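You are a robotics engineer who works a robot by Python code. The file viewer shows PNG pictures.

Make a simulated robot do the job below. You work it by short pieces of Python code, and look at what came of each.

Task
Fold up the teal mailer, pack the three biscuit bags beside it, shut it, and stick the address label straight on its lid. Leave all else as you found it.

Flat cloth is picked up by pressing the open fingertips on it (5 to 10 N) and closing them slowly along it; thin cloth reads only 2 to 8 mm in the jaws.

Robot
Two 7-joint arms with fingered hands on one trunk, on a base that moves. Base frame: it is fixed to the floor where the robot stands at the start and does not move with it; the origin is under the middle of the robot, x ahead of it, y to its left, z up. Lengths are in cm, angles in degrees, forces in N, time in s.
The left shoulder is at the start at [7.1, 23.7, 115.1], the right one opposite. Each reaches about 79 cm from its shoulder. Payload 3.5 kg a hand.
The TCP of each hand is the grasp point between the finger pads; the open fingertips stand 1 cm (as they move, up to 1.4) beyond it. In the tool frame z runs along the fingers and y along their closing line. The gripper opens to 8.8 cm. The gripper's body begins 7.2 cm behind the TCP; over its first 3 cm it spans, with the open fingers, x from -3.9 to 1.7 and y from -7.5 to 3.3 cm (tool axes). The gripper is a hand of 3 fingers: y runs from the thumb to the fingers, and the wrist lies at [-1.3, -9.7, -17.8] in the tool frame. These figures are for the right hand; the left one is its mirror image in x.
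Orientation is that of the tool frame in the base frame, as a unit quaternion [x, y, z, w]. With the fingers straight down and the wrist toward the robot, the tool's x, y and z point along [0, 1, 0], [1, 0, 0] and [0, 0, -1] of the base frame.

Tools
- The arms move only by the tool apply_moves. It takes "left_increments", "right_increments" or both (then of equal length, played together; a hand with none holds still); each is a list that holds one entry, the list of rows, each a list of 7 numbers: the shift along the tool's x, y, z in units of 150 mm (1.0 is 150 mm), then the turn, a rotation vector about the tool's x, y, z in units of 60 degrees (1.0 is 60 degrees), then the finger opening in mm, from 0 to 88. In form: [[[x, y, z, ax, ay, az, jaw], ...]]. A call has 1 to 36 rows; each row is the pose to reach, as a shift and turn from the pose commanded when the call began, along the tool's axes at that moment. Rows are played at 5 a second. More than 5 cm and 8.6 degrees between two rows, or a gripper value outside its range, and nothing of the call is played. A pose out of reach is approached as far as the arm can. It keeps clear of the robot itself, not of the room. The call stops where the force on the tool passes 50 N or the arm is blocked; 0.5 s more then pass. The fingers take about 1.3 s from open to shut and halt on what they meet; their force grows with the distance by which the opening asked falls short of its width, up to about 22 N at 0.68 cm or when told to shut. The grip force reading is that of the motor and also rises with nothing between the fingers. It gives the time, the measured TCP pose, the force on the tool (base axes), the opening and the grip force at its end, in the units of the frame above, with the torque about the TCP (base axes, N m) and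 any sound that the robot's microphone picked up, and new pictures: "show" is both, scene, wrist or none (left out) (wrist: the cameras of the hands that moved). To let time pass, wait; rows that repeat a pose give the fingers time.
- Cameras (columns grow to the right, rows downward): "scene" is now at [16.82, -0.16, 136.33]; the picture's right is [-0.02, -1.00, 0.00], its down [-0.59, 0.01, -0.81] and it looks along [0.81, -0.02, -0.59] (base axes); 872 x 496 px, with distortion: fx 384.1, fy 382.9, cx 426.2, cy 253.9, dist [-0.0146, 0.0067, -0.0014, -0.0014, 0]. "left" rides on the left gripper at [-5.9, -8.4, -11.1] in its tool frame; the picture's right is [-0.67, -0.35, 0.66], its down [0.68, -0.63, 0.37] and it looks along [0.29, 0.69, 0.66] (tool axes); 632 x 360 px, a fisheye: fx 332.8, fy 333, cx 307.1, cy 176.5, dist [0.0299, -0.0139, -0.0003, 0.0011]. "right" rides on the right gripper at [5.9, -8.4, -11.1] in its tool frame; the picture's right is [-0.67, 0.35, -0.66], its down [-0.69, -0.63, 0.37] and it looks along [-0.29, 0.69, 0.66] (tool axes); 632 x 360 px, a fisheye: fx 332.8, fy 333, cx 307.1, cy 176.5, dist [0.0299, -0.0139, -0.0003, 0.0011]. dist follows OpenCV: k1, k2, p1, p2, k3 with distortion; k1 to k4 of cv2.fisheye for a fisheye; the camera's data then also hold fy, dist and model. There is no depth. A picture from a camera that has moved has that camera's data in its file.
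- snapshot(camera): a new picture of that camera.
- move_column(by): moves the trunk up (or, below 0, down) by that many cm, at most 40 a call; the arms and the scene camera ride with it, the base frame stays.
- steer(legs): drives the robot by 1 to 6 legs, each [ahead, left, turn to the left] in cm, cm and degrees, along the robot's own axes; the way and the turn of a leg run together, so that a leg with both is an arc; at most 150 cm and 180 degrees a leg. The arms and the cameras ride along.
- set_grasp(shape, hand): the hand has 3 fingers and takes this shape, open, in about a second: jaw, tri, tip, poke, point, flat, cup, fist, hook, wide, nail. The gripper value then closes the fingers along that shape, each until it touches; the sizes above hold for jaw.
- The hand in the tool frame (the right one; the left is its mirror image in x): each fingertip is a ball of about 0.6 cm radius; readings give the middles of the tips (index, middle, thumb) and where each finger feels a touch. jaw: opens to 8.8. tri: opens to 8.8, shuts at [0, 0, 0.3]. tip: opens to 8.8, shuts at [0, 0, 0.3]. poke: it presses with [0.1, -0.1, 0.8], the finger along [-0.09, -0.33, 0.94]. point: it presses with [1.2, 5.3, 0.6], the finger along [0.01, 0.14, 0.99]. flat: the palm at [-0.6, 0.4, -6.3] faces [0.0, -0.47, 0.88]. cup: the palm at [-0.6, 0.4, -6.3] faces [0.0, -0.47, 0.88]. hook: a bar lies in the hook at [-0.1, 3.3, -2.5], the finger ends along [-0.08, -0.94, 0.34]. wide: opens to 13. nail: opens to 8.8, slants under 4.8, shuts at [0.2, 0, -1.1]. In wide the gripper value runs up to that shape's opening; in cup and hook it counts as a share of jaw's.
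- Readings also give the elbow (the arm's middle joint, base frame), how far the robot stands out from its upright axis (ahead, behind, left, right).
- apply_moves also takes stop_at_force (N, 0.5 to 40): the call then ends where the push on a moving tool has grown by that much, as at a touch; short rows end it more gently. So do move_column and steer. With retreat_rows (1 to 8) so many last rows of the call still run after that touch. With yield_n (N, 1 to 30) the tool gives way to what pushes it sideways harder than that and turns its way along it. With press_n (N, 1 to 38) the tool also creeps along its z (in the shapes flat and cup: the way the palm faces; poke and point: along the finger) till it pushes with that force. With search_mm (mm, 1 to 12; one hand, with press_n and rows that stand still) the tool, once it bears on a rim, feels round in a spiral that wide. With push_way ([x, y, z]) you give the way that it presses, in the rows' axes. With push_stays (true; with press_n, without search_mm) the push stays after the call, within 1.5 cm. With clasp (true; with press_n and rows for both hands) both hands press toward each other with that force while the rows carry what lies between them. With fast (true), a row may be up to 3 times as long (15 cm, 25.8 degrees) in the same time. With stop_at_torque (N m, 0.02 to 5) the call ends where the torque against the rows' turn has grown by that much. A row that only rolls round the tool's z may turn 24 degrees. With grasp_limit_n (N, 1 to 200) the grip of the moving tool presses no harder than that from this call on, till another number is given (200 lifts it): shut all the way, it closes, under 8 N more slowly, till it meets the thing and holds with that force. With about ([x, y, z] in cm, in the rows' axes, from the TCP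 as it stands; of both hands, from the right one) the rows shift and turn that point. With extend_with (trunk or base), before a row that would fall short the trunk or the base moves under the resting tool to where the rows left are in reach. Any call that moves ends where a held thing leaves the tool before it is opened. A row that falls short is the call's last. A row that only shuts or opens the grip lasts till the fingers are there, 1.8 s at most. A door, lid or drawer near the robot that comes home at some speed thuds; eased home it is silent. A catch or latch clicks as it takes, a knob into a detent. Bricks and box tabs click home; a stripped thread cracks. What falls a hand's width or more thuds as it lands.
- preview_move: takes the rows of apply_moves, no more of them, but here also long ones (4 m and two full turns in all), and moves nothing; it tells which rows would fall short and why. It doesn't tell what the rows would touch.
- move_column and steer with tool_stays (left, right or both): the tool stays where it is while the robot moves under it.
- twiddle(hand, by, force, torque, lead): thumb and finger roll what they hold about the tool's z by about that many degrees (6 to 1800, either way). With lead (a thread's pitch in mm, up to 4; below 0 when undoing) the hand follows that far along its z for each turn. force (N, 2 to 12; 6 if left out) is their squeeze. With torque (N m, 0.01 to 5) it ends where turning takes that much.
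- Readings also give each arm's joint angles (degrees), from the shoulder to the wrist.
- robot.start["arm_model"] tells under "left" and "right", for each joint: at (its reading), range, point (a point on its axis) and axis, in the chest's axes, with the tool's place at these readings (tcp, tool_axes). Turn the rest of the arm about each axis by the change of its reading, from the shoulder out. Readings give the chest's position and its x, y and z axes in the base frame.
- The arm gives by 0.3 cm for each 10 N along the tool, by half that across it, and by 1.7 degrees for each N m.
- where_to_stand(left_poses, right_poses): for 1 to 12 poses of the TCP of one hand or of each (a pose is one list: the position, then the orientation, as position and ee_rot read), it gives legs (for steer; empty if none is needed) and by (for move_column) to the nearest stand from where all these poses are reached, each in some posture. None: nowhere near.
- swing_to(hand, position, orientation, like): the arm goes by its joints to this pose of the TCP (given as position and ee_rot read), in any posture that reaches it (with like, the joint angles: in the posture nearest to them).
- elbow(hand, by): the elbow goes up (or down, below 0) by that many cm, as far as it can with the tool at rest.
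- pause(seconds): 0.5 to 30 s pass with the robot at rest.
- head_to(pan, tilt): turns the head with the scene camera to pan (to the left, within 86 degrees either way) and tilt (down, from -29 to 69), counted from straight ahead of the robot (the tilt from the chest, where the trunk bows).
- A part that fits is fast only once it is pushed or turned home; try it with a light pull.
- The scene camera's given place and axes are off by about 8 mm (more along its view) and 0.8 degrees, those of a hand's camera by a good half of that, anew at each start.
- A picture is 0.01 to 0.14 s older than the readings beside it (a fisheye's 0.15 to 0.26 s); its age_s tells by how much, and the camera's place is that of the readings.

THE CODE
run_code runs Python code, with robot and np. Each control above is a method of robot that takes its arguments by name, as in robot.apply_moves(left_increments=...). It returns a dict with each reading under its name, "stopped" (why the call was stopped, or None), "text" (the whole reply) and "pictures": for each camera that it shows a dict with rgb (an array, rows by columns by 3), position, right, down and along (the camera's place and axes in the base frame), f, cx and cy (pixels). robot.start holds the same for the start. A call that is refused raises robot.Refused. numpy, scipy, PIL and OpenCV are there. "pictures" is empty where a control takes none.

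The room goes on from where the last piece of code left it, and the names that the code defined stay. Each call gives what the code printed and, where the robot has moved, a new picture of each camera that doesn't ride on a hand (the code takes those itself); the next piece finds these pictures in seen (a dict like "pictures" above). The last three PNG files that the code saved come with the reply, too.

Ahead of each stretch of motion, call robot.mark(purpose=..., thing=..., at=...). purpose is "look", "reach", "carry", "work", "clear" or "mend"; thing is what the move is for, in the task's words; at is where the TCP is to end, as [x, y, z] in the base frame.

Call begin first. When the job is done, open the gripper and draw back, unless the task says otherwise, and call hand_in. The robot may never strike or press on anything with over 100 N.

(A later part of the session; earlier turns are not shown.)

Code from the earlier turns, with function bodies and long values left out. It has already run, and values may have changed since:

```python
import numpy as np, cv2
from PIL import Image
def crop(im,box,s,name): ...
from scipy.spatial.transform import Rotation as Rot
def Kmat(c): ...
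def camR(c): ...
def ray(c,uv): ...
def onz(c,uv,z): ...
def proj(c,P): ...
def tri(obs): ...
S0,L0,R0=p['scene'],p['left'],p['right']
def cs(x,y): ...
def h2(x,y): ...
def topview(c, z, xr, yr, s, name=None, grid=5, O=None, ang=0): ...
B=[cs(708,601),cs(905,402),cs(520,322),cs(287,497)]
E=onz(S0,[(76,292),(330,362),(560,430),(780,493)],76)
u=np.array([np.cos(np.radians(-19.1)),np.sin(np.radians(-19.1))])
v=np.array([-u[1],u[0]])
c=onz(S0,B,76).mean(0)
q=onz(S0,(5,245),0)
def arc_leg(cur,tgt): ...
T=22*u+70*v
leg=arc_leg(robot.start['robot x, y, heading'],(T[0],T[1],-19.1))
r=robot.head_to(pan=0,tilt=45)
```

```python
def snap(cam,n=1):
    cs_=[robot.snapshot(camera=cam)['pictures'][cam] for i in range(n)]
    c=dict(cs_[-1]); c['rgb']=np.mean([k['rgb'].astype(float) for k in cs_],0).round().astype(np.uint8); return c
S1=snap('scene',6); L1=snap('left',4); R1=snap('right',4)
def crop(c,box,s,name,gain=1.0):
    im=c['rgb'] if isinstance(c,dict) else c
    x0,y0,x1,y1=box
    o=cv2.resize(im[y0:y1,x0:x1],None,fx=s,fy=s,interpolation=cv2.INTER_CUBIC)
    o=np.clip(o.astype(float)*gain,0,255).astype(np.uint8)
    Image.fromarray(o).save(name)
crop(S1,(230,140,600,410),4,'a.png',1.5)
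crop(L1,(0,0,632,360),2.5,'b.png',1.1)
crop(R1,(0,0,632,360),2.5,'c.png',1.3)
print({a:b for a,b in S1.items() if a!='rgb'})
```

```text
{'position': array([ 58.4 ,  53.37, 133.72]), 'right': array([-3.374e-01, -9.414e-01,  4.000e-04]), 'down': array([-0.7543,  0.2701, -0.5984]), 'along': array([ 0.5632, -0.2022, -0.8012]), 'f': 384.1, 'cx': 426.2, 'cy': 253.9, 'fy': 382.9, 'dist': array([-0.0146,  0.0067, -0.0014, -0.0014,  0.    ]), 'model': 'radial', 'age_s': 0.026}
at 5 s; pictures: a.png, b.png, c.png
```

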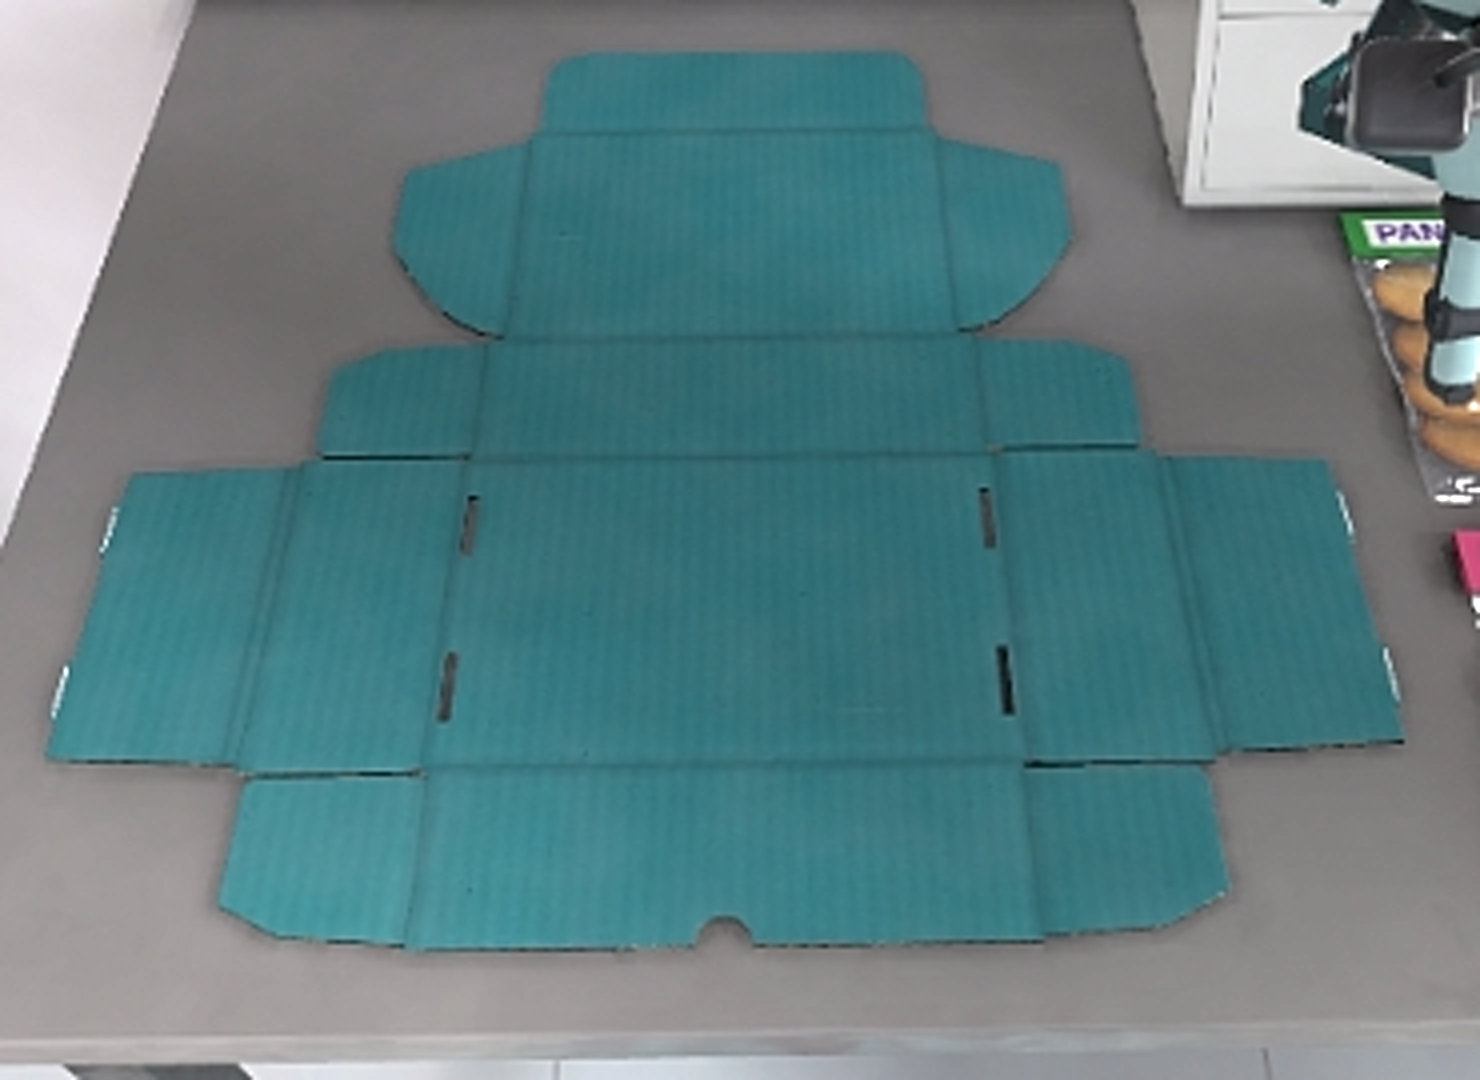

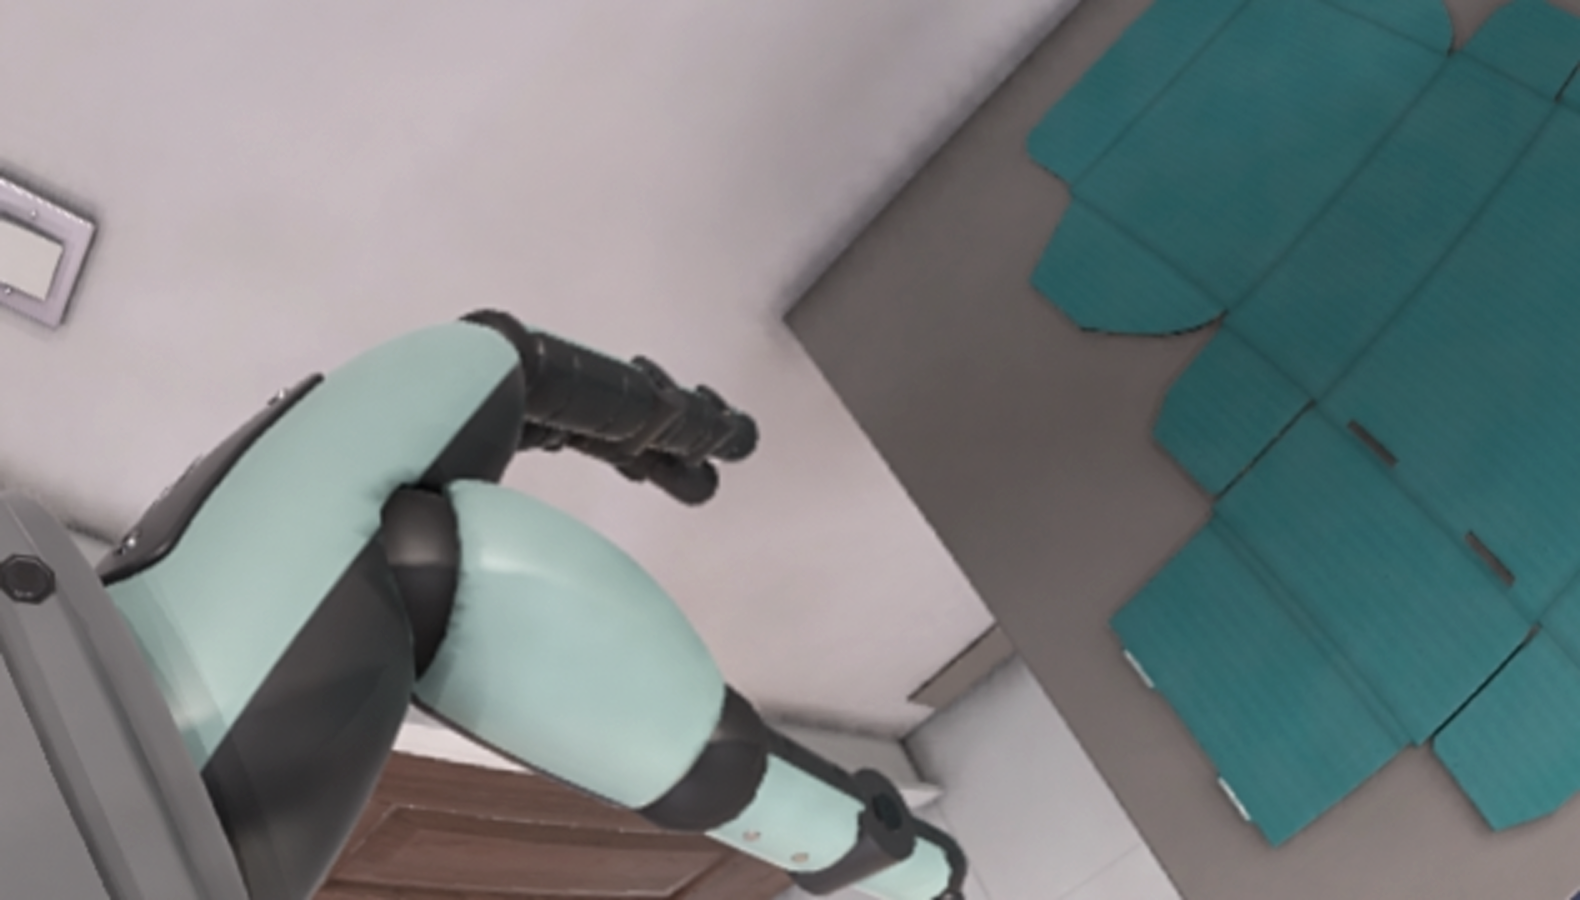

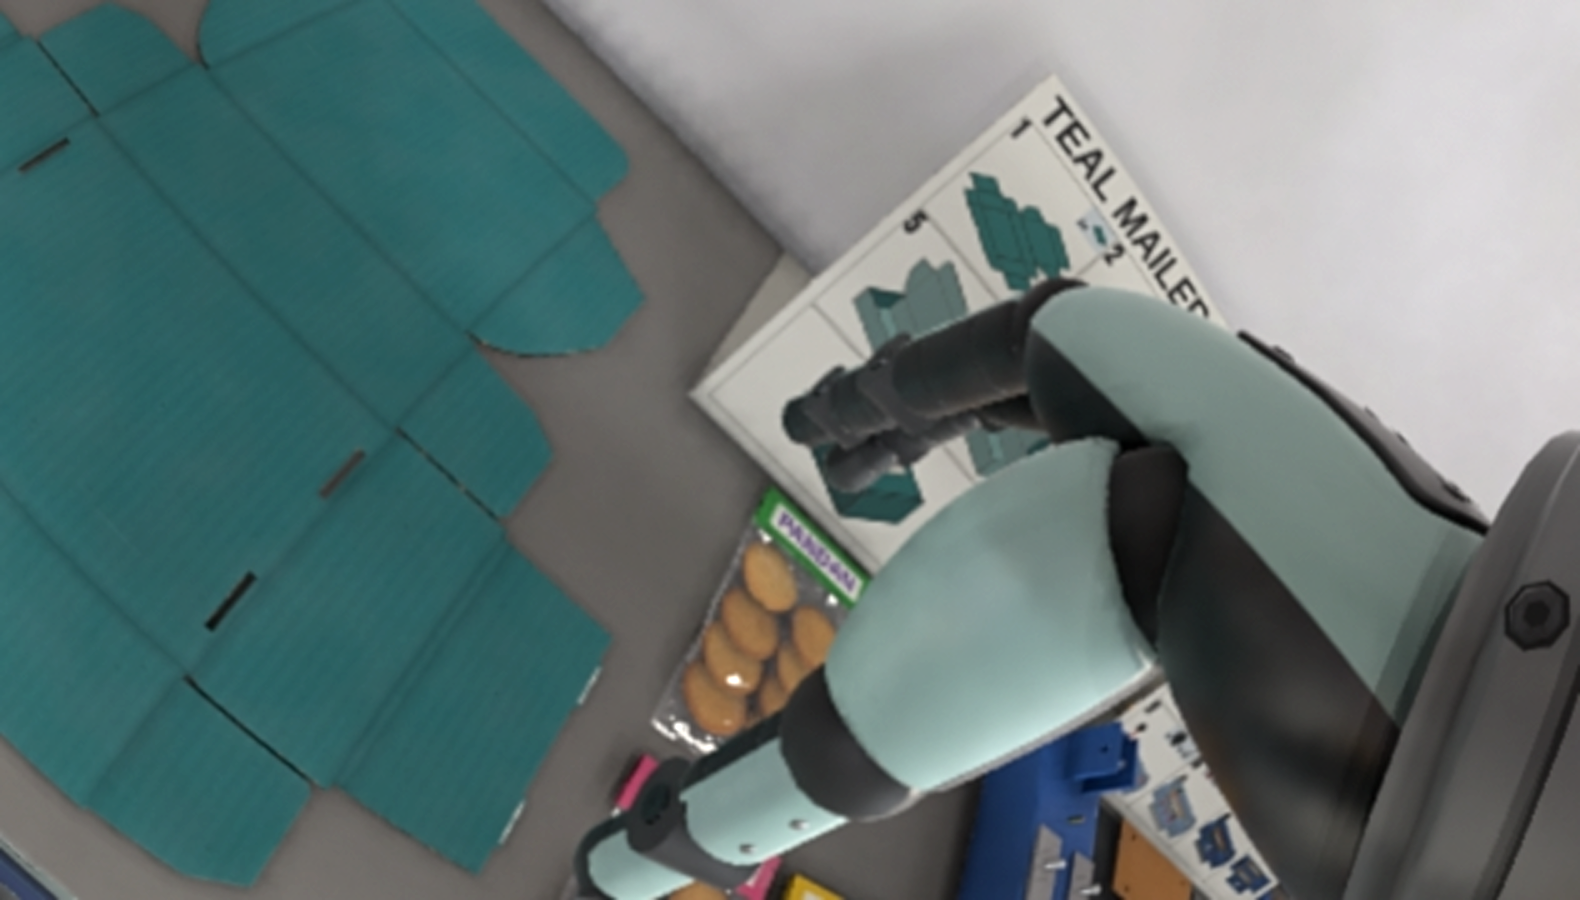

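```python
from scipy.optimize import least_squares
def cp(x0,y0,s): return lambda x,y:(x0+(x+.5)/s-.5,y0+(y+.5)/s-.5)
a=cp(230,140,4); b=cp(0,0,2.5); s0=cs; l0=h2
pts={
'sLB1':[(S1,a(474,497)),(L1,b(1350,424)),(R1,b(69,141)),(S0,s0(493,347))],
'sLB2':[(S1,a(466,553)),(L1,b(1395,463)),(R1,b(21,170)),(S0,s0(451,378))],
'sLF1':[(S1,a(451,653)),(L1,b(1468,535)),(S0,s0(376,436))],
'sLF2':[(S1,a(443,720)),(L1,b(1513,582)),(S0,s0(330,469))],
'sRB1':[(S1,a(983,490)),(R1,b(363,454)),(S0,s0(868,426)),(L0,l0(647,222))],
'sRB2':[(S1,a(990,547)),(R1,b(322,496)),(S0,s0(831,461)),(L0,l0(651,246))],
'sRF1':[(S1,a(1002,647)),(R1,b(253,575)),(S0,s0(764,528)),(L0,l0(660,283))],
'sRF2':[(S1,a(1009,713)),(R1,b(208,628)),(S0,s0(726,569)),(L0,l0(665,311))],
'LinB':[(S1,a(133,474)),(L1,b(1111,622)),(S0,s0(285,280))],
'LinF':[(S1,a(47,757)),(L1,b(1276,846)),(S0,s0(62,430))],
'RinB':[(S1,a(1327,460)),(R1,b(612,636)),(S0,s0(1165,468)),(L0,l0(775,125))],
'RinF':[(S1,a(1402,741)),(R1,b(477,876)),(S0,s0(1018,665)),(L0,l0(823,233))],
'Lwing':[(S1,a(406,173)),(L1,b(1030,283)),(S0,s0(665,140))],
'Rwing':[(S1,a(1059,163)),(R1,b(645,296)),(S0,s0(1168,232)),(L0,l0(659,73))],
'LearB':[(S1,a(318,456)),(L1,b(1214,497)),(S0,s0(422,299))],
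'RearB':[(S1,a(1140,443)),(R1,b(500,517)),(S0,s0(1025,428))],
'LearF':[(S1,a(219,906)),(L1,b(1494,829)),(S0,s0(75,540))],
'RearF':[(S1,a(1229,890)),(R1,b(249,886)),(S0,s0(772,718)),(L0,l0(756,343))],
'tabBL':[(S1,(279,138.5)),(L1,b(783,317)),(S0,s0(645,8)),(L0,l0(417,208))],
'cardL':[(S1,a(1186,208)),(R1,b(689,396)),(S0,s0(1240,277)),(L0,l0(703,56))],
'lidL':[(S1,a(531,135)),(L1,b(1070,190)),(S0,s0(778,137))],
'lidR':[(S1,a(937,130)),(R1,b(596,210)),(S0,s0(1092,187))],
'hingeL':[(S1,a(503,338)),(L1,b(1225,313)),(R1,b(205,65)),(S0,s0(612,255))],
'hingeR':[(S1,a(960,331)),(L1,b(1451,52)),(R1,b(472,335)),(S0,s0(965,322))],
}
def kind(c):
    return 'scene' if c['model']!='fisheye' else ('left' if (c is L0 or c is L1) else 'right')
def corr(c,d):
    R=camR(c); c2=dict(c); c2['position']=np.array(c['position'])+R@d[:3]
    R2=R@Rot.from_rotvec(np.radians(d[3:6])).as_matrix()
    c2['right'],c2['down'],c2['along']=R2.T; return c2
names=list(pts)
X0=np.array([tri(pts[n])[0] for n in names])
def res(x):
    D={'scene':x[:6],'left':x[6:12],'right':x[12:18]}; X=x[18:].reshape(-1,3); r=[]
    cache={}
    for n,P in zip(names,X):
        for c,uv in pts[n]:
            if id(c) not in cache: cache[id(c)]=corr(c,D[kind(c)])
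            r+=list((proj(cache[id(c)],P)-uv)/0.4)
    r+=list(x[:6]/[.4,.4,.7,.5,.5,.5])+list(x[6:12]/.3)+list(x[12:18]/.3)
    zs=X[:8,2]; r+=list((zs-zs.mean())/0.03)
    return np.array(r)
sol=least_squares(res,np.r_[np.zeros(18),X0.ravel()],loss='soft_l1')
x=sol.x; print(x[:18].reshape(3,6).round(2), np.sqrt(np.mean(sol.fun**2)))
CAL={'scene':x[:6],'left':x[6:12],'right':x[12:18]}
X=x[18:].reshape(-1,3)
for n,P in zip(names,X): print(n,round(P[:2]@u,2),round(P[:2]@v,2),P[2].round(2),[np.round(proj(corr(c,CAL[kind(c)]),P)-uv,1).tolist() for c,uv in pts[n]])
```

```text
[[ 0.34  0.04  0.03  0.64 -0.35  0.12]
 [-0.1  -0.19  0.33 -0.24  0.21  0.21]
 [-0.46 -0.13  0.19  0.04  0.01  0.2 ]] 0.8321044788688298
sLB1 78.03 83.12 78.24 [[-0.2, -0.1], [0.3, -0.2], [-0.5, -0.2], [0.4, -0.3]]
sLB2 74.98 83.09 78.25 [[-0.0, 0.0], [-0.1, 0.1], [-0.1, 0.2], [0.3, -0.1]]
sLF1 69.96 83.09 78.25 [[0.2, 0.2], [-0.1, 0.2], [0.3, -0.5]]
sLF2 66.9 83.05 78.25 [[0.1, -0.0], [-0.1, -0.0], [-0.1, 0.2]]
sRB1 78.09 60.25 78.25 [[0.7, 0.0], [-0.0, -0.3], [-0.0, -0.0], [0.2, 0.3]]
sRB2 75.02 60.32 78.25 [[0.1, -0.0], [-0.2, -0.1], [-0.1, 0.2], [0.2, -0.4]]
sRF1 70.0 60.28 78.25 [[0.0, -0.0], [-0.0, 0.0], [0.7, -0.5], [-0.1, 0.8]]
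sRF2 66.9 60.29 78.25 [[0.0, 0.2], [0.2, -0.0], [-0.1, -0.3], [0.1, 0.2]]
LinB 79.3 98.6 78.42 [[-0.2, 0.2], [-0.0, -0.4], [-0.2, 0.2]]
LinF 65.41 98.62 78.14 [[0.1, 0.2], [-0.1, -0.1], [-0.2, -0.2]]
RinB 79.67 44.62 78.16 [[-0.2, -0.2], [-0.0, 0.2], [0.1, 0.2], [-0.1, -0.1]]
RinF 65.46 44.58 78.21 [[0.9, 0.1], [-0.1, -0.4], [-0.8, -0.0], [0.3, -0.1]]
Lwing 99.19 89.09 78.31 [[0.0, 0.2], [-0.2, -0.4], [-0.3, 0.6]]
Rwing 99.76 54.52 78.11 [[-0.5, 0.1], [-0.0, 0.7], [0.4, -0.2], [-0.4, -0.1]]
LearB 80.65 90.58 77.94 [[-0.0, -0.0], [-0.0, -0.1], [-0.2, 0.3]]
RearB 80.81 53.0 77.97 [[-0.6, 0.3], [0.2, 0.1], [0.0, -0.4]]
LearF 59.35 90.55 77.95 [[0.1, -0.2], [0.1, 0.4], [0.4, -0.0]]
RearF 59.36 52.77 78.27 [[0.0, 0.2], [0.1, -0.1], [-1.8, 0.3], [0.0, -0.4]]
tabBL 115.39 103.71 78.0 [[0.7, -0.0], [-0.8, -0.2], [-0.4, 0.4], [0.1, 0.8]]
cardL 95.9 48.38 78.5 [[-0.1, -0.3], [0.3, 0.0], [-0.5, 0.0], [0.5, 0.4]]
lidL 102.03 82.7 78.44 [[0.1, 0.0], [0.0, 0.1], [0.0, -0.3]]
lidR 102.05 60.84 78.49 [[-0.2, 0.1], [0.5, -0.0], [-0.2, 0.4]]
hingeL 87.51 83.0 78.32 [[-1.3, -0.2], [0.3, 0.1], [-0.0, 0.1], [1.1, -0.2]]
hingeR 87.58 60.5 78.41 [[0.9, -0.2], [-0.1, 0.1], [-0.4, 0.1], [0.0, -0.2]]
at 5 s; pictures: none, as the robot has not moved
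```

```python
ANG=-19.1
RW=Rot.from_euler('z',ANG,degrees=True).as_matrix()
OW=np.r_[72.47*u+71.68*v,78.0]
def W2B(p): return OW+np.array(p,float)@RW.T
def B2W(p): return (np.array(p,float)-OW)@RW
def toW(c,name):
    c=corr(c,CAL[name]); c['position']=B2W(c['position'])
    for k in ('right','down','along'): c[k]=c[k]@RW
    return c
def snapW(cam,n=3): return toW(snap(cam,n),cam)
SW=toW(S1,'scene')
o=topview(SW,0.25,(-20,40),(-32,32),22,None,2)
Image.fromarray(np.clip(o*1.4,0,255).astype(np.uint8)).save('a.png')
o=topview(SW,1.0,(-20,30),(-70,-24),22,None,2)
Image.fromarray(np.clip(o*1.3,0,255).astype(np.uint8)).save('b.png')
print(B2W([44.11,58.22,78]),B2W(r['left_position']),B2W(r['right_position']))
```

```text
[-49.83892956  -2.23149281   0.        ] [-0.14470725 27.01965364 29.85      ] [ -4.56194289 -19.63408393  26.3       ]
at 5 s; pictures: a.png, b.png
```

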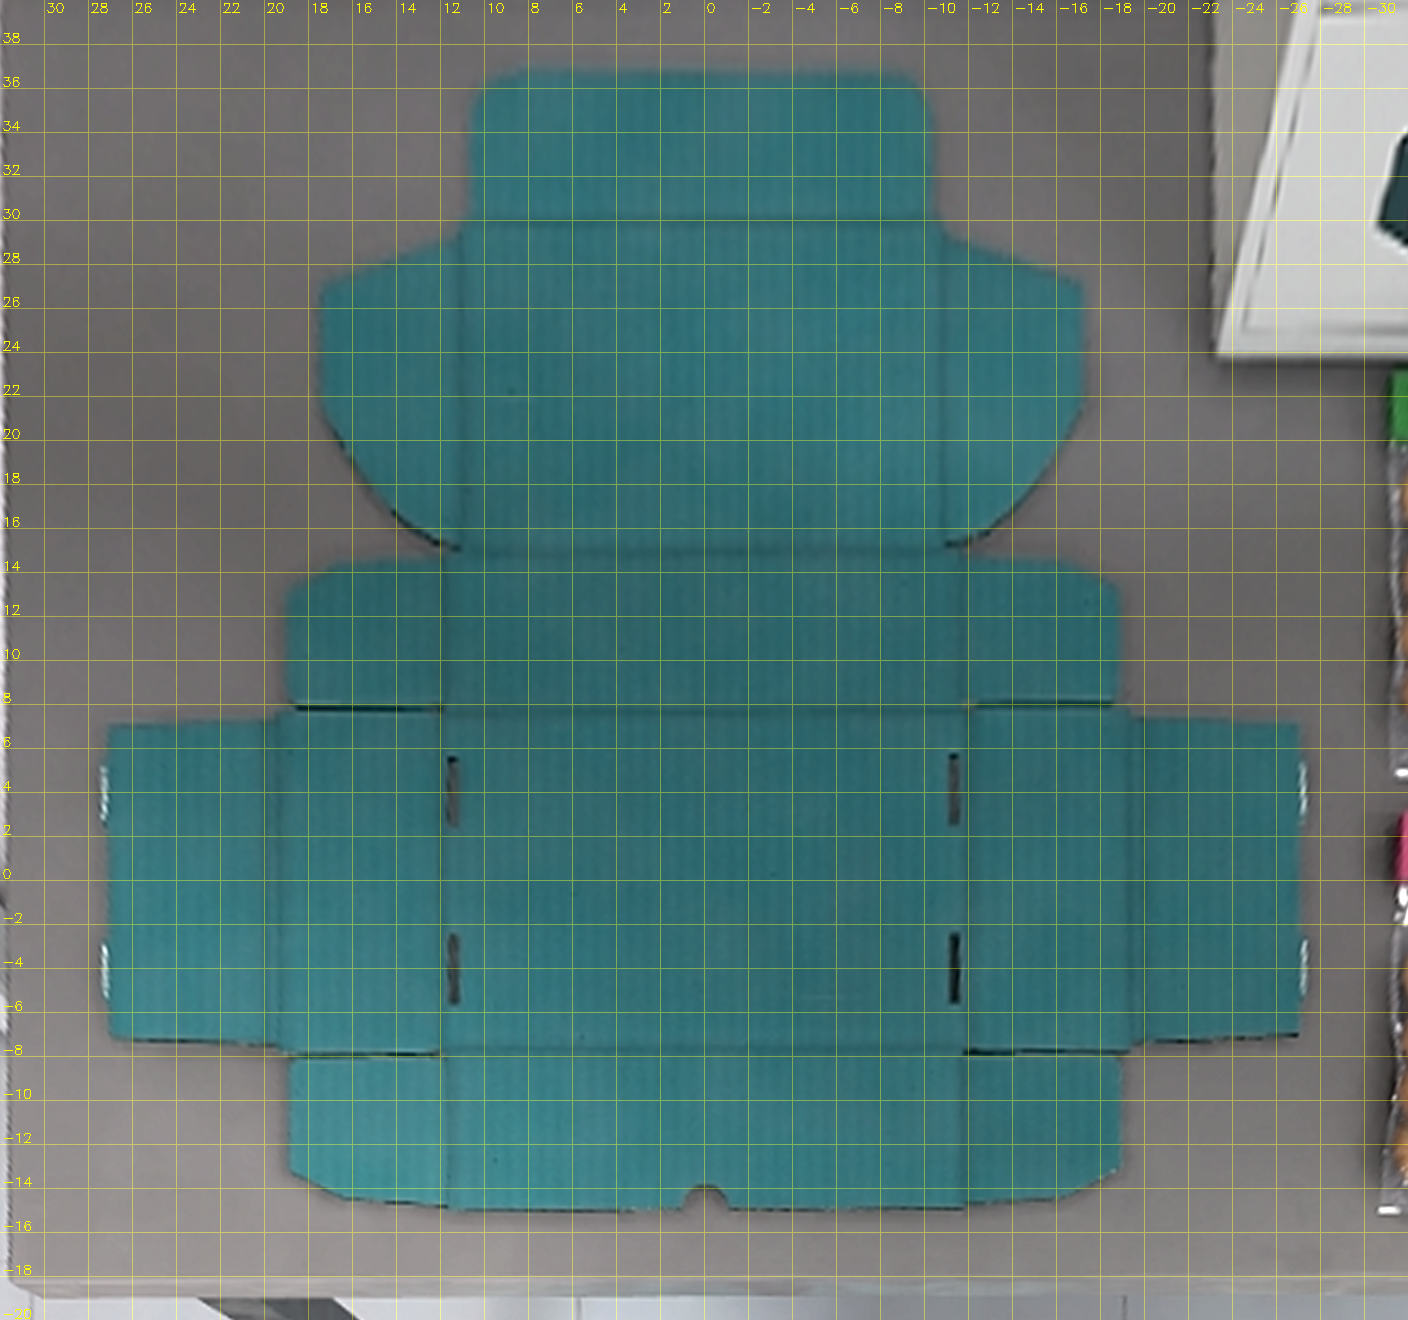

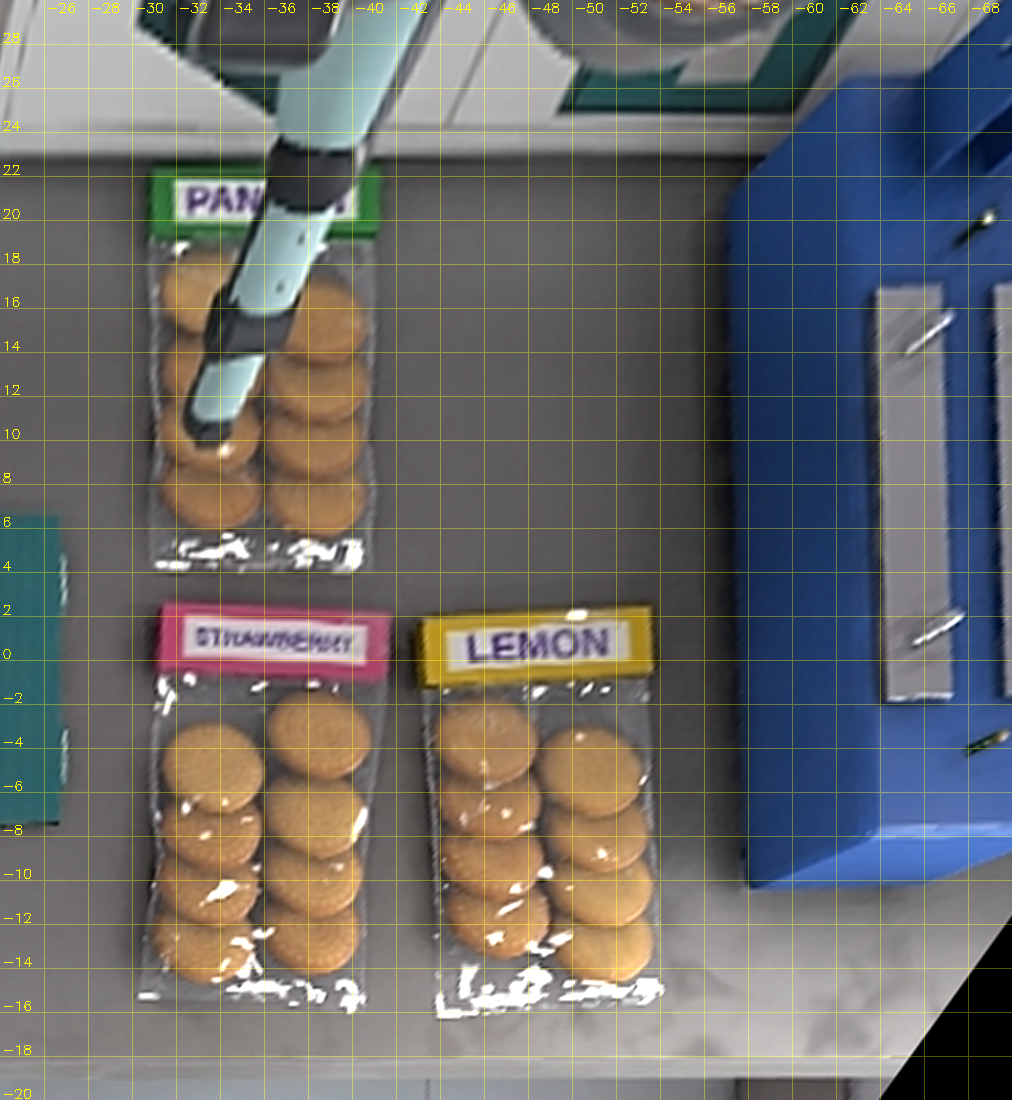

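```python
S1=snap('scene',10); L1=snap('left',10); R1=snap('right',10)
crop(S1,(0,0,200,210),6,'a.png',1.3)
crop(L1,(180,100,440,360),5,'b.png',1.5)
crop(R1,(200,100,460,360),5,'c.png',1.7)
```

```text
at 5 s; pictures: a.png, b.png, c.png
```

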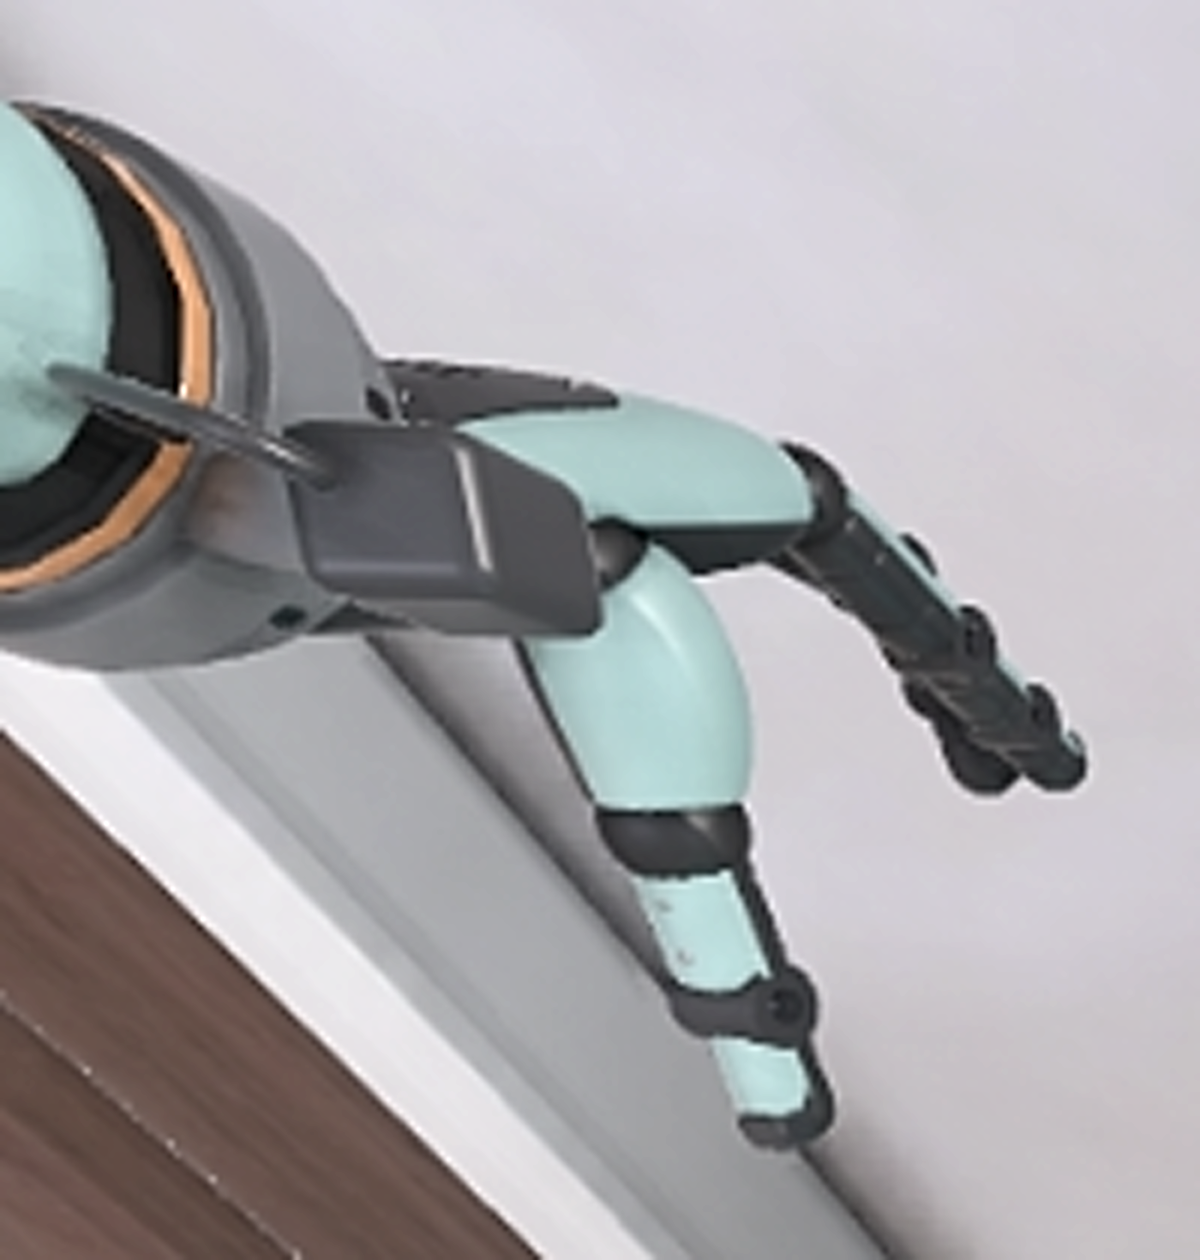

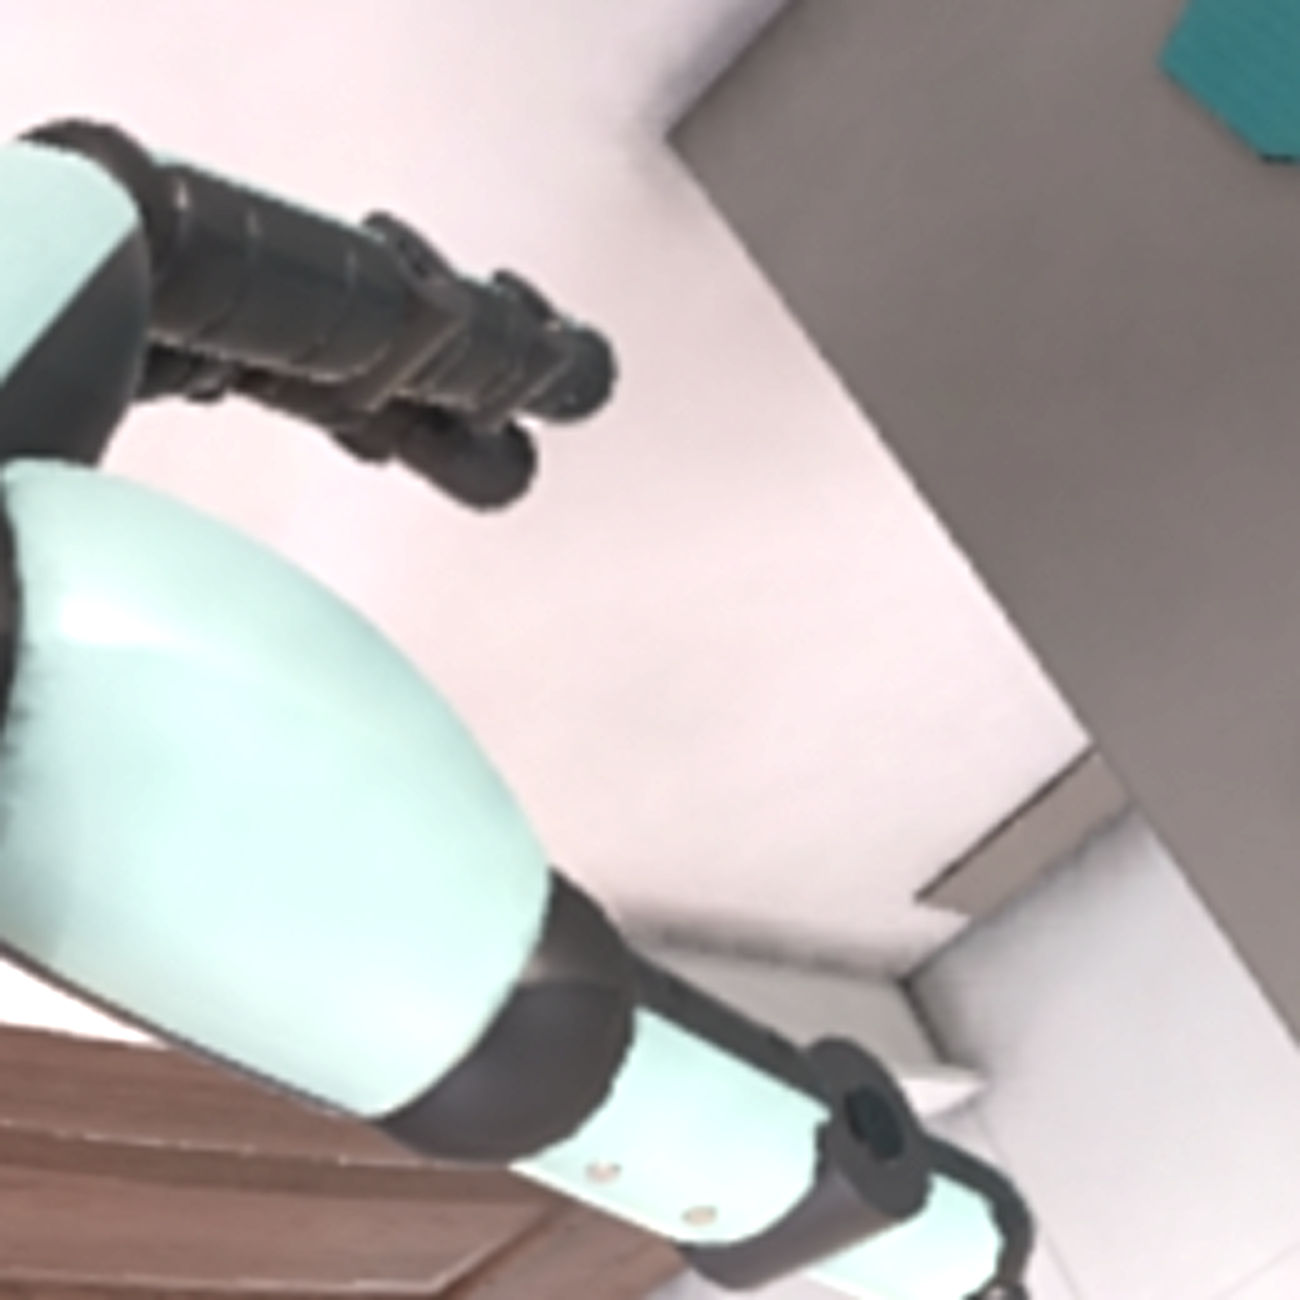

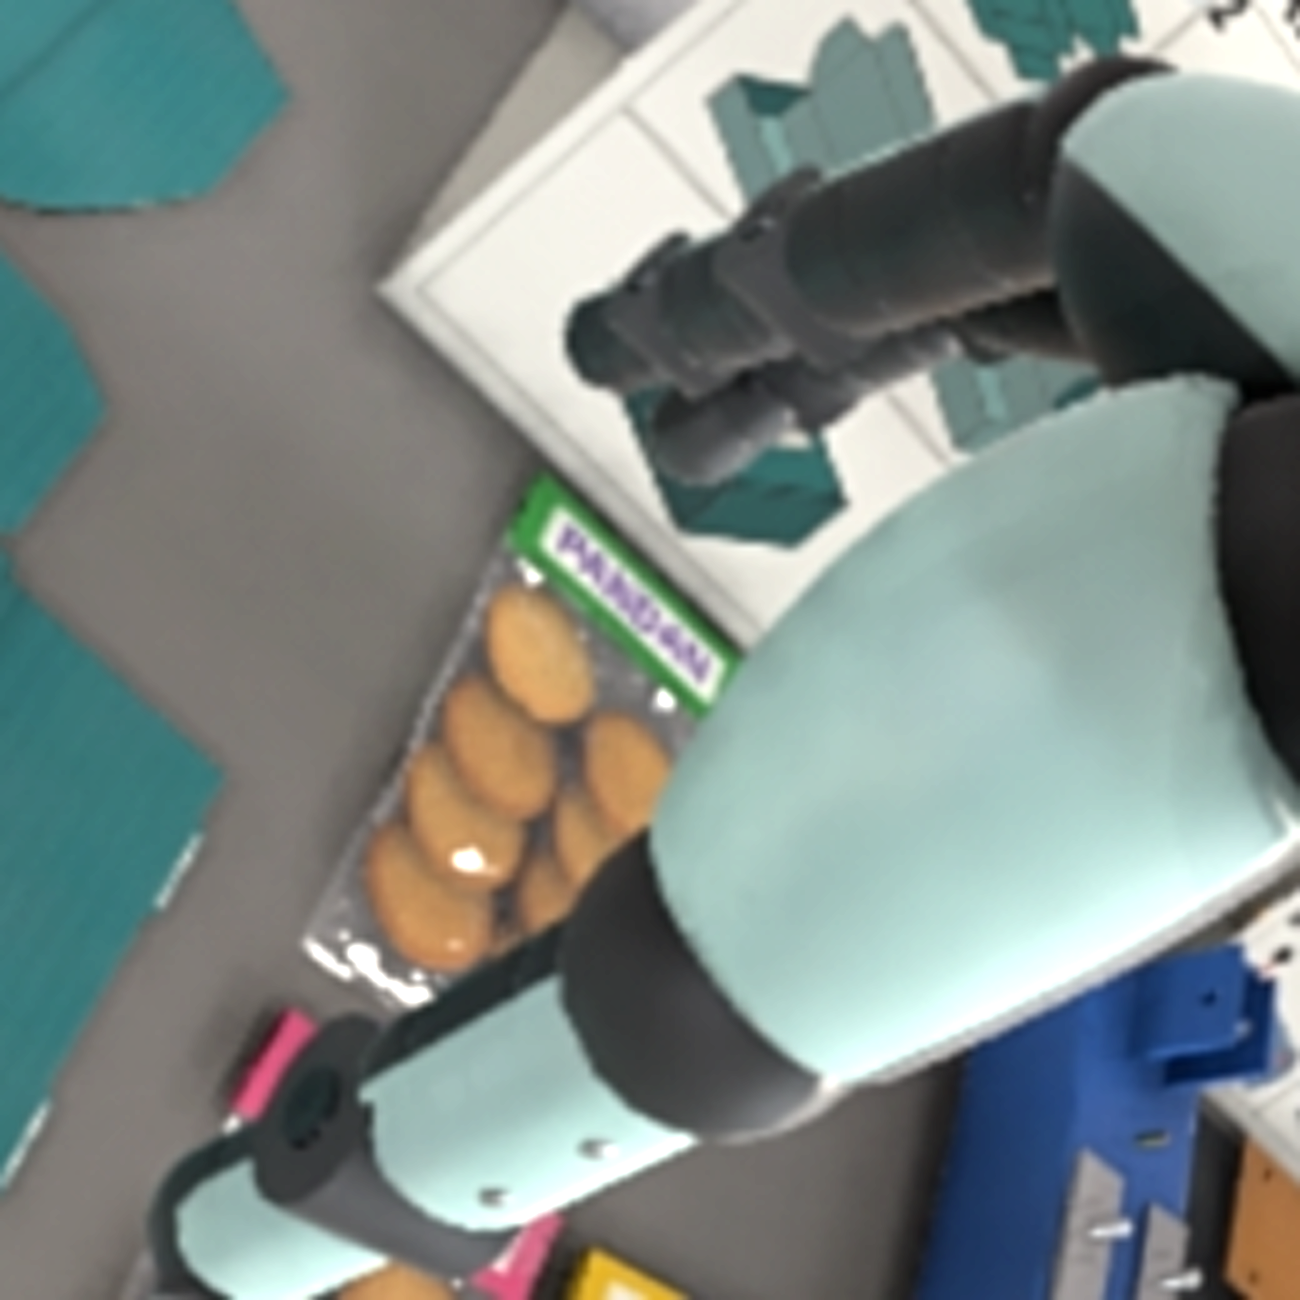

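```python
import time
from scipy.spatial.transform import Slerp
ST=dict(r)
def upd(r):
    for k,v_ in r.items():
        if k not in('pictures',): ST[k]=v_
def pose(h):
    return B2W(ST[h+'_position']), RW.T@Rot.from_quat(ST[h+'_ee_rot']).as_matrix()
SW=toW(S1,'scene'); LW=toW(L1,'left'); RWc=toW(R1,'right')
a=cp(0,0,6); b=cp(180,100,5)
pl,Rl=pose('left')
for n,(s_,l_) in dict(iMCP=((805,495),(85,215)),iPIP=((950,650),(385,305)),iDIP=((1020,727),(495,345)),iTip=((1055,757),(568,375)),mTip=((985,757),(483,460)),tCMC=((600,560),(-50,570)),tMCP=((672,835),(510,1040)),tIP=((745,1005),(815,1160)),tTip=((788,1105),(955,1245))).items():
    X_,e=tri([(SW,a(*s_)),(LW,b(*l_))]); print(n,((X_-pl)@Rl).round(2),e)
print(((LW['position']-pl)@Rl))
```

```text
iMCP [-0.42  2.61 -6.01] [array([-0.1, -0.2]), array([0.5, 0.2])]
iPIP [-0.32  3.85 -2.44] [array([ 0. , -0.4]), array([0.5, 0.8])]
iDIP [ 0.04  4.94 -0.18] [array([ 0.2, -0.8]), array([0.8, 1.6])]
iTip [-0.19  4.88  0.63] [array([-0.2,  0.5]), array([-0.4, -1.1])]
mTip [1.27 4.99 0.69] [array([-0.3,  0.5]), array([-0.3, -1.1])]
tCMC [ -4.44  -6.44 -10.01] [array([-0.3, -0.4]), array([4.7, 1.4])]
tMCP [-0.1  -3.88 -3.95] [array([ 0., -0.]), array([-0.,  0.])]
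tIP [ 0.13 -4.56 -1.14] [array([ 0.8, -0.1]), array([-0.9,  1.7])]
tTip [ 0.27 -5.17  0.52] [array([-0.2,  0. ]), array([ 0.2, -0.4])]
[ -5.81604418  -8.04969764 -10.92282746]
at 5 s; pictures: none, as the robot has not moved
```

```python
c_=cp(200,100,5)
def tipB(h,i): return np.array(ST[h+'_position'])+Rot.from_quat(ST[h+'_ee_rot']).apply(ST[h+'_fingertips'][i])
known=[('scene',S1,tipB('left',0),a(1055,757)),('scene',S1,tipB('left',1),a(985,757)),('scene',S1,tipB('left',2),a(790,1108)),
('left',L1,tipB('left',0),b(568,375)),('left',L1,tipB('left',1),b(483,460)),('right',R1,tipB('right',0),c_(612,340)),('right',R1,tipB('right',1),c_(700,432))]
kinds={}
for n in names:
    for c,uv in pts[n]:
        kinds[id(c)]='scene' if c['model']!='fisheye' else ('left' if np.array(c['right'])[2]<0 else 'right')
def kind(c): return kinds[id(c)]
def res2(x):
    D={'scene':x[:6],'left':x[6:12],'right':x[12:18]}
    r_=list(res(x))
    for k,c,P,uv in known: r_+=list((proj(corr(c,D[k]),P)-uv)/(0.5 if k=='scene' else 1.2))
    return np.array(r_)
print([ (proj(corr(c,CAL[k]),P)-uv).round(1) for k,c,P,uv in known])
sol=least_squares(res2,x,loss='soft_l1'); x2=sol.x
print(x2[:18].reshape(3,6).round(2),np.sqrt(np.mean(sol.fun**2)))
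CAL={'scene':x2[:6],'left':x2[6:12],'right':x2[12:18]}
print([ (proj(corr(c,CAL[k]),P)-uv).round(1) for k,c,P,uv in known])
X=x2[18:].reshape(-1,3)
for n,P in zip(names,X): print(n,B2W(P).round(2))
```

```text
[array([ 1.2, -2.4]), array([ 0.9, -3.1]), array([-0.3, -4.1]), array([-1.4, -8.4]), array([-2.2, -8.7]), array([5.5, 2.9]), array([3.2, 1.7])]
[[ 0.45 -0.34 -0.11  0.49 -0.31  0.21]
 [-0.19 -0.69  0.21 -0.46  0.21  0.44]
 [-0.18 -0.    0.22  0.15 -0.06  0.39]] 0.857194546030617
[array([0.3, 0.5]), array([-0. , -0.1]), array([-0.9, -0.6]), array([ 0.5, -0.3]), array([-0.2, -0.8]), array([0.7, 1.2]), array([-1.3, -0. ])]
sLB1 [ 5.66 11.29  0.5 ]
sLB2 [ 2.61 11.25  0.52]
sLF1 [-2.41 11.26  0.52]
sLF2 [-5.47 11.23  0.52]
sRB1 [  5.66 -11.59   0.51]
sRB2 [  2.6  -11.51   0.51]
sRF1 [ -2.41 -11.55   0.51]
sRF2 [ -5.5  -11.54   0.51]
LinB [ 6.96 26.78  0.67]
LinF [-6.95 26.8   0.44]
RinB [  7.24 -27.2    0.37]
RinF [ -6.94 -27.2    0.45]
Lwing [26.85 17.24  0.49]
Rwing [ 27.35 -17.33   0.27]
LearB [ 8.29 18.75  0.18]
RearB [  8.38 -18.83   0.19]
LearF [-13.01  18.73   0.27]
RearF [-13.02 -19.03   0.54]
tabBL [43.11 31.88  0.12]
cardL [ 23.47 -23.46   0.67]
lidL [29.68 10.85  0.59]
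lidR [ 29.66 -11.01   0.68]
hingeL [15.14 11.17  0.55]
hingeR [ 15.21 -11.32   0.56]
at 5 s; pictures: none, as the robot has not moved
```

```python
OW=W2B([0.1,-0.15,0.25])
from scipy.interpolate import PchipInterpolator, CubicSpline
from scipy.spatial.transform import RotationSpline
CMD={h:pose(h) for h in('left','right')}; JAW={'left':8.8,'right':8.8}
RD=np.array([[0,1,0],[1,0,0],[0,0,-1.]])
def ori(yaw=0,tilt=0,roll=0):
    # yaw: heading of tool y; tilt>0: fingers lean toward tool +y ; roll>0: fingers lean toward tool +x
    return Rot.from_euler('z',yaw,degrees=True).as_matrix()@RD@Rot.from_euler('x',-tilt,degrees=True).as_matrix()@Rot.from_euler('y',roll,degrees=True).as_matrix()
def ang(A,B): return np.degrees(Rot.from_matrix(A.T@B).magnitude())
def at(pt,R,off): return np.array(pt,float)-R@np.array(off,float)
def mkrows(h,ps):
    p0,R0=CMD[h]
    return [[[*map(float,R0.T@(np.array(p)-p0)/15),*map(float,Rot.from_matrix(R0.T@R).as_rotvec()/(np.pi/3)),float(j*10)] for p,R,j in ps]]
def curve(h,wps,step=3.5,astep=7.,start=None):
    p0,R0=CMD[h] if start is None else start[:2]
    W=[(np.array(p0,float),R0,JAW[h] if start is None else start[2])]
    for w in wps:
        W.append((np.array(w[0],float),w[1] if len(w)>1 and w[1] is not None else W[-1][1],w[2] if len(w)>2 else W[-1][2]))
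    s=np.cumsum([0]+[max(np.linalg.norm(W[i+1][0]-W[i][0])/step,ang(W[i][1],W[i+1][1])/astep,abs(W[i+1][2]-W[i][2])/1.5,1e-3) for i in range(len(W)-1)])
    P=PchipInterpolator(s,np.array([w[0] for w in W])); J=PchipInterpolator(s,[w[2] for w in W])
    Q=Slerp(s,Rot.from_matrix([w[1] for w in W]))
    return s[-1],lambda t:(P(t*s[-1]),Q(min(t*s[-1],s[-1])).as_matrix(),float(J(t*s[-1])))
def ease(n,e=True):
    if n<4 or not e: return np.arange(1,n+1)/n
    w=np.ones(n); w[0]=w[-1]=0.45
    if n>7: w[1]=w[-2]=0.85
    return np.cumsum(w)/w.sum()
def plan(left=None,right=None,step=3.5,astep=7.,n=None,e=True,hold=0):
    C={h:curve(h,w,step,astep) for h,w in(('left',left),('right',right)) if w is not None}
    if n is None:
        n=max(1,int(np.ceil(max(c[0] for c in C.values())-1e-6)))
        if e and n>=3: n+=1
    while True:
        out={h:[c[1](min(t,1.)) for t in ease(n,e)] for h,c in C.items()}
        ok=True
        for h,ps in out.items():
            q=[CMD[h]]+ps
            if max(np.linalg.norm(q[i+1][0]-q[i][0]) for i in range(n))>4.9 or max(ang(q[i][1],q[i+1][1]) for i in range(n))>8.45: ok=False
        if ok: break
        n+=1
    return {h:ps+[ps[-1]]*hold for h,ps in out.items()}
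def brief(r,hands=('left','right')):
    print('t',r.get('t'),'stopped:',r['stopped'])
    for h in hands:
        p_,R_=pose(h)
        print(' ',h,'W',p_.round(2),'err',(p_-CMD[h][0]).round(2),round(ang(R_,CMD[h][1]),1),'F',(np.array(ST[h+'_force'])@RW).round(1),'T',(np.array(ST[h+'_ft_torque'])@RW).round(2),'open',ST[h+'_opening'],'grip',ST[h+'_gripper_force'],'q',[round(q) for q in ST[h+'_joint angles']])
    std=set(robot.start.keys())
    for k in r:
        if k not in std: print('  ',k,':',r[k])
    for l in r['text'].split('\n'):
        if l.split(':')[0] not in r: print('  >',l)
def play(P,quiet=False,**kw):
    n=len(next(iter(P.values())))
    for i in range(0,n,36):
        r=robot.apply_moves(**{h+'_increments':mkrows(h,ps[i:i+36]) for h,ps in P.items()},**kw); upd(r)
        for h,ps in P.items():
            l=ps[i:i+36][-1]; CMD[h]=(np.array(l[0]),l[1]); JAW[h]=l[2]
        if r['stopped']: break
    if not quiet: brief(r,P.keys())
    if r['stopped'] or 'press_n' in kw or 'yield_n' in kw:
        for h in P: sync(h)
    return r
def sync(h):
    p_,R_=pose(h); F=R_.T@(np.array(ST[h+'_force'])@RW)
    if np.linalg.norm(F)<1.5: F*=0
    CMD[h]=(p_-R_@(F*[0.015,0.015,0.03]),R_)
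def go(left=None,right=None,step=3.5,astep=7.,n=None,e=True,hold=0,**kw):
    return play(plan(left,right,step,astep,n,e,hold),**kw)
def prev(P):
    n=len(next(iter(P.values()))); k=int(np.ceil(n/36))
    r=robot.preview_move(**{h+'_increments':mkrows(h,ps[::-1][::k][::-1]) for h,ps in P.items()}); print(r['text']); return r
def mark(purpose,thing,pw): robot.mark(purpose=purpose,thing=thing,at=[float(t) for t in W2B(pw)])
def shape(h,s):
    r=robot.set_grasp(shape=s,hand=h); upd(r); JAW[h]=ST[h+'_opening'] if s not in('jaw','nail','tip','tri') else 8.8
    print(h,s,ST[h+'_opening'],ST[h+'_fingertips'],r['stopped']); return r
def tips(h):
    p_,R_=pose(h); return p_+np.array(ST[h+'_fingertips'])@R_.T
P=plan(left=[((0,14,12),ori(-70)),((-0.5,5,3),ori(-90))],right=[((-12,-12,14),ori(0,5)),((-13.5,-7,3),ori(0,10))])
print(len(P['left'])); prev(P);
```

```text
15
right hand would fall short: row 10, 11, 12, 13, 14, 15 (row 10: joint 5 at its end (1 is at the shoulder); short by 0.4 cm and 0.0 degrees; another posture of the arm reaches the last pose; with extend_with the robot looks for a place from which the rows are in reach)
left fingertips at the last pose, as now bent (base frame): [[91.0, 44.3, 81.1], [92.3, 43.7, 81.0], [94.7, 53.5, 81.2]]
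right fingertips at the last pose, as now bent (base frame): [[81.7, 40.4, 82.1], [81.3, 39.1, 82.1], [72.3, 43.2, 80.5]]
at 5 s; pictures: scene
```

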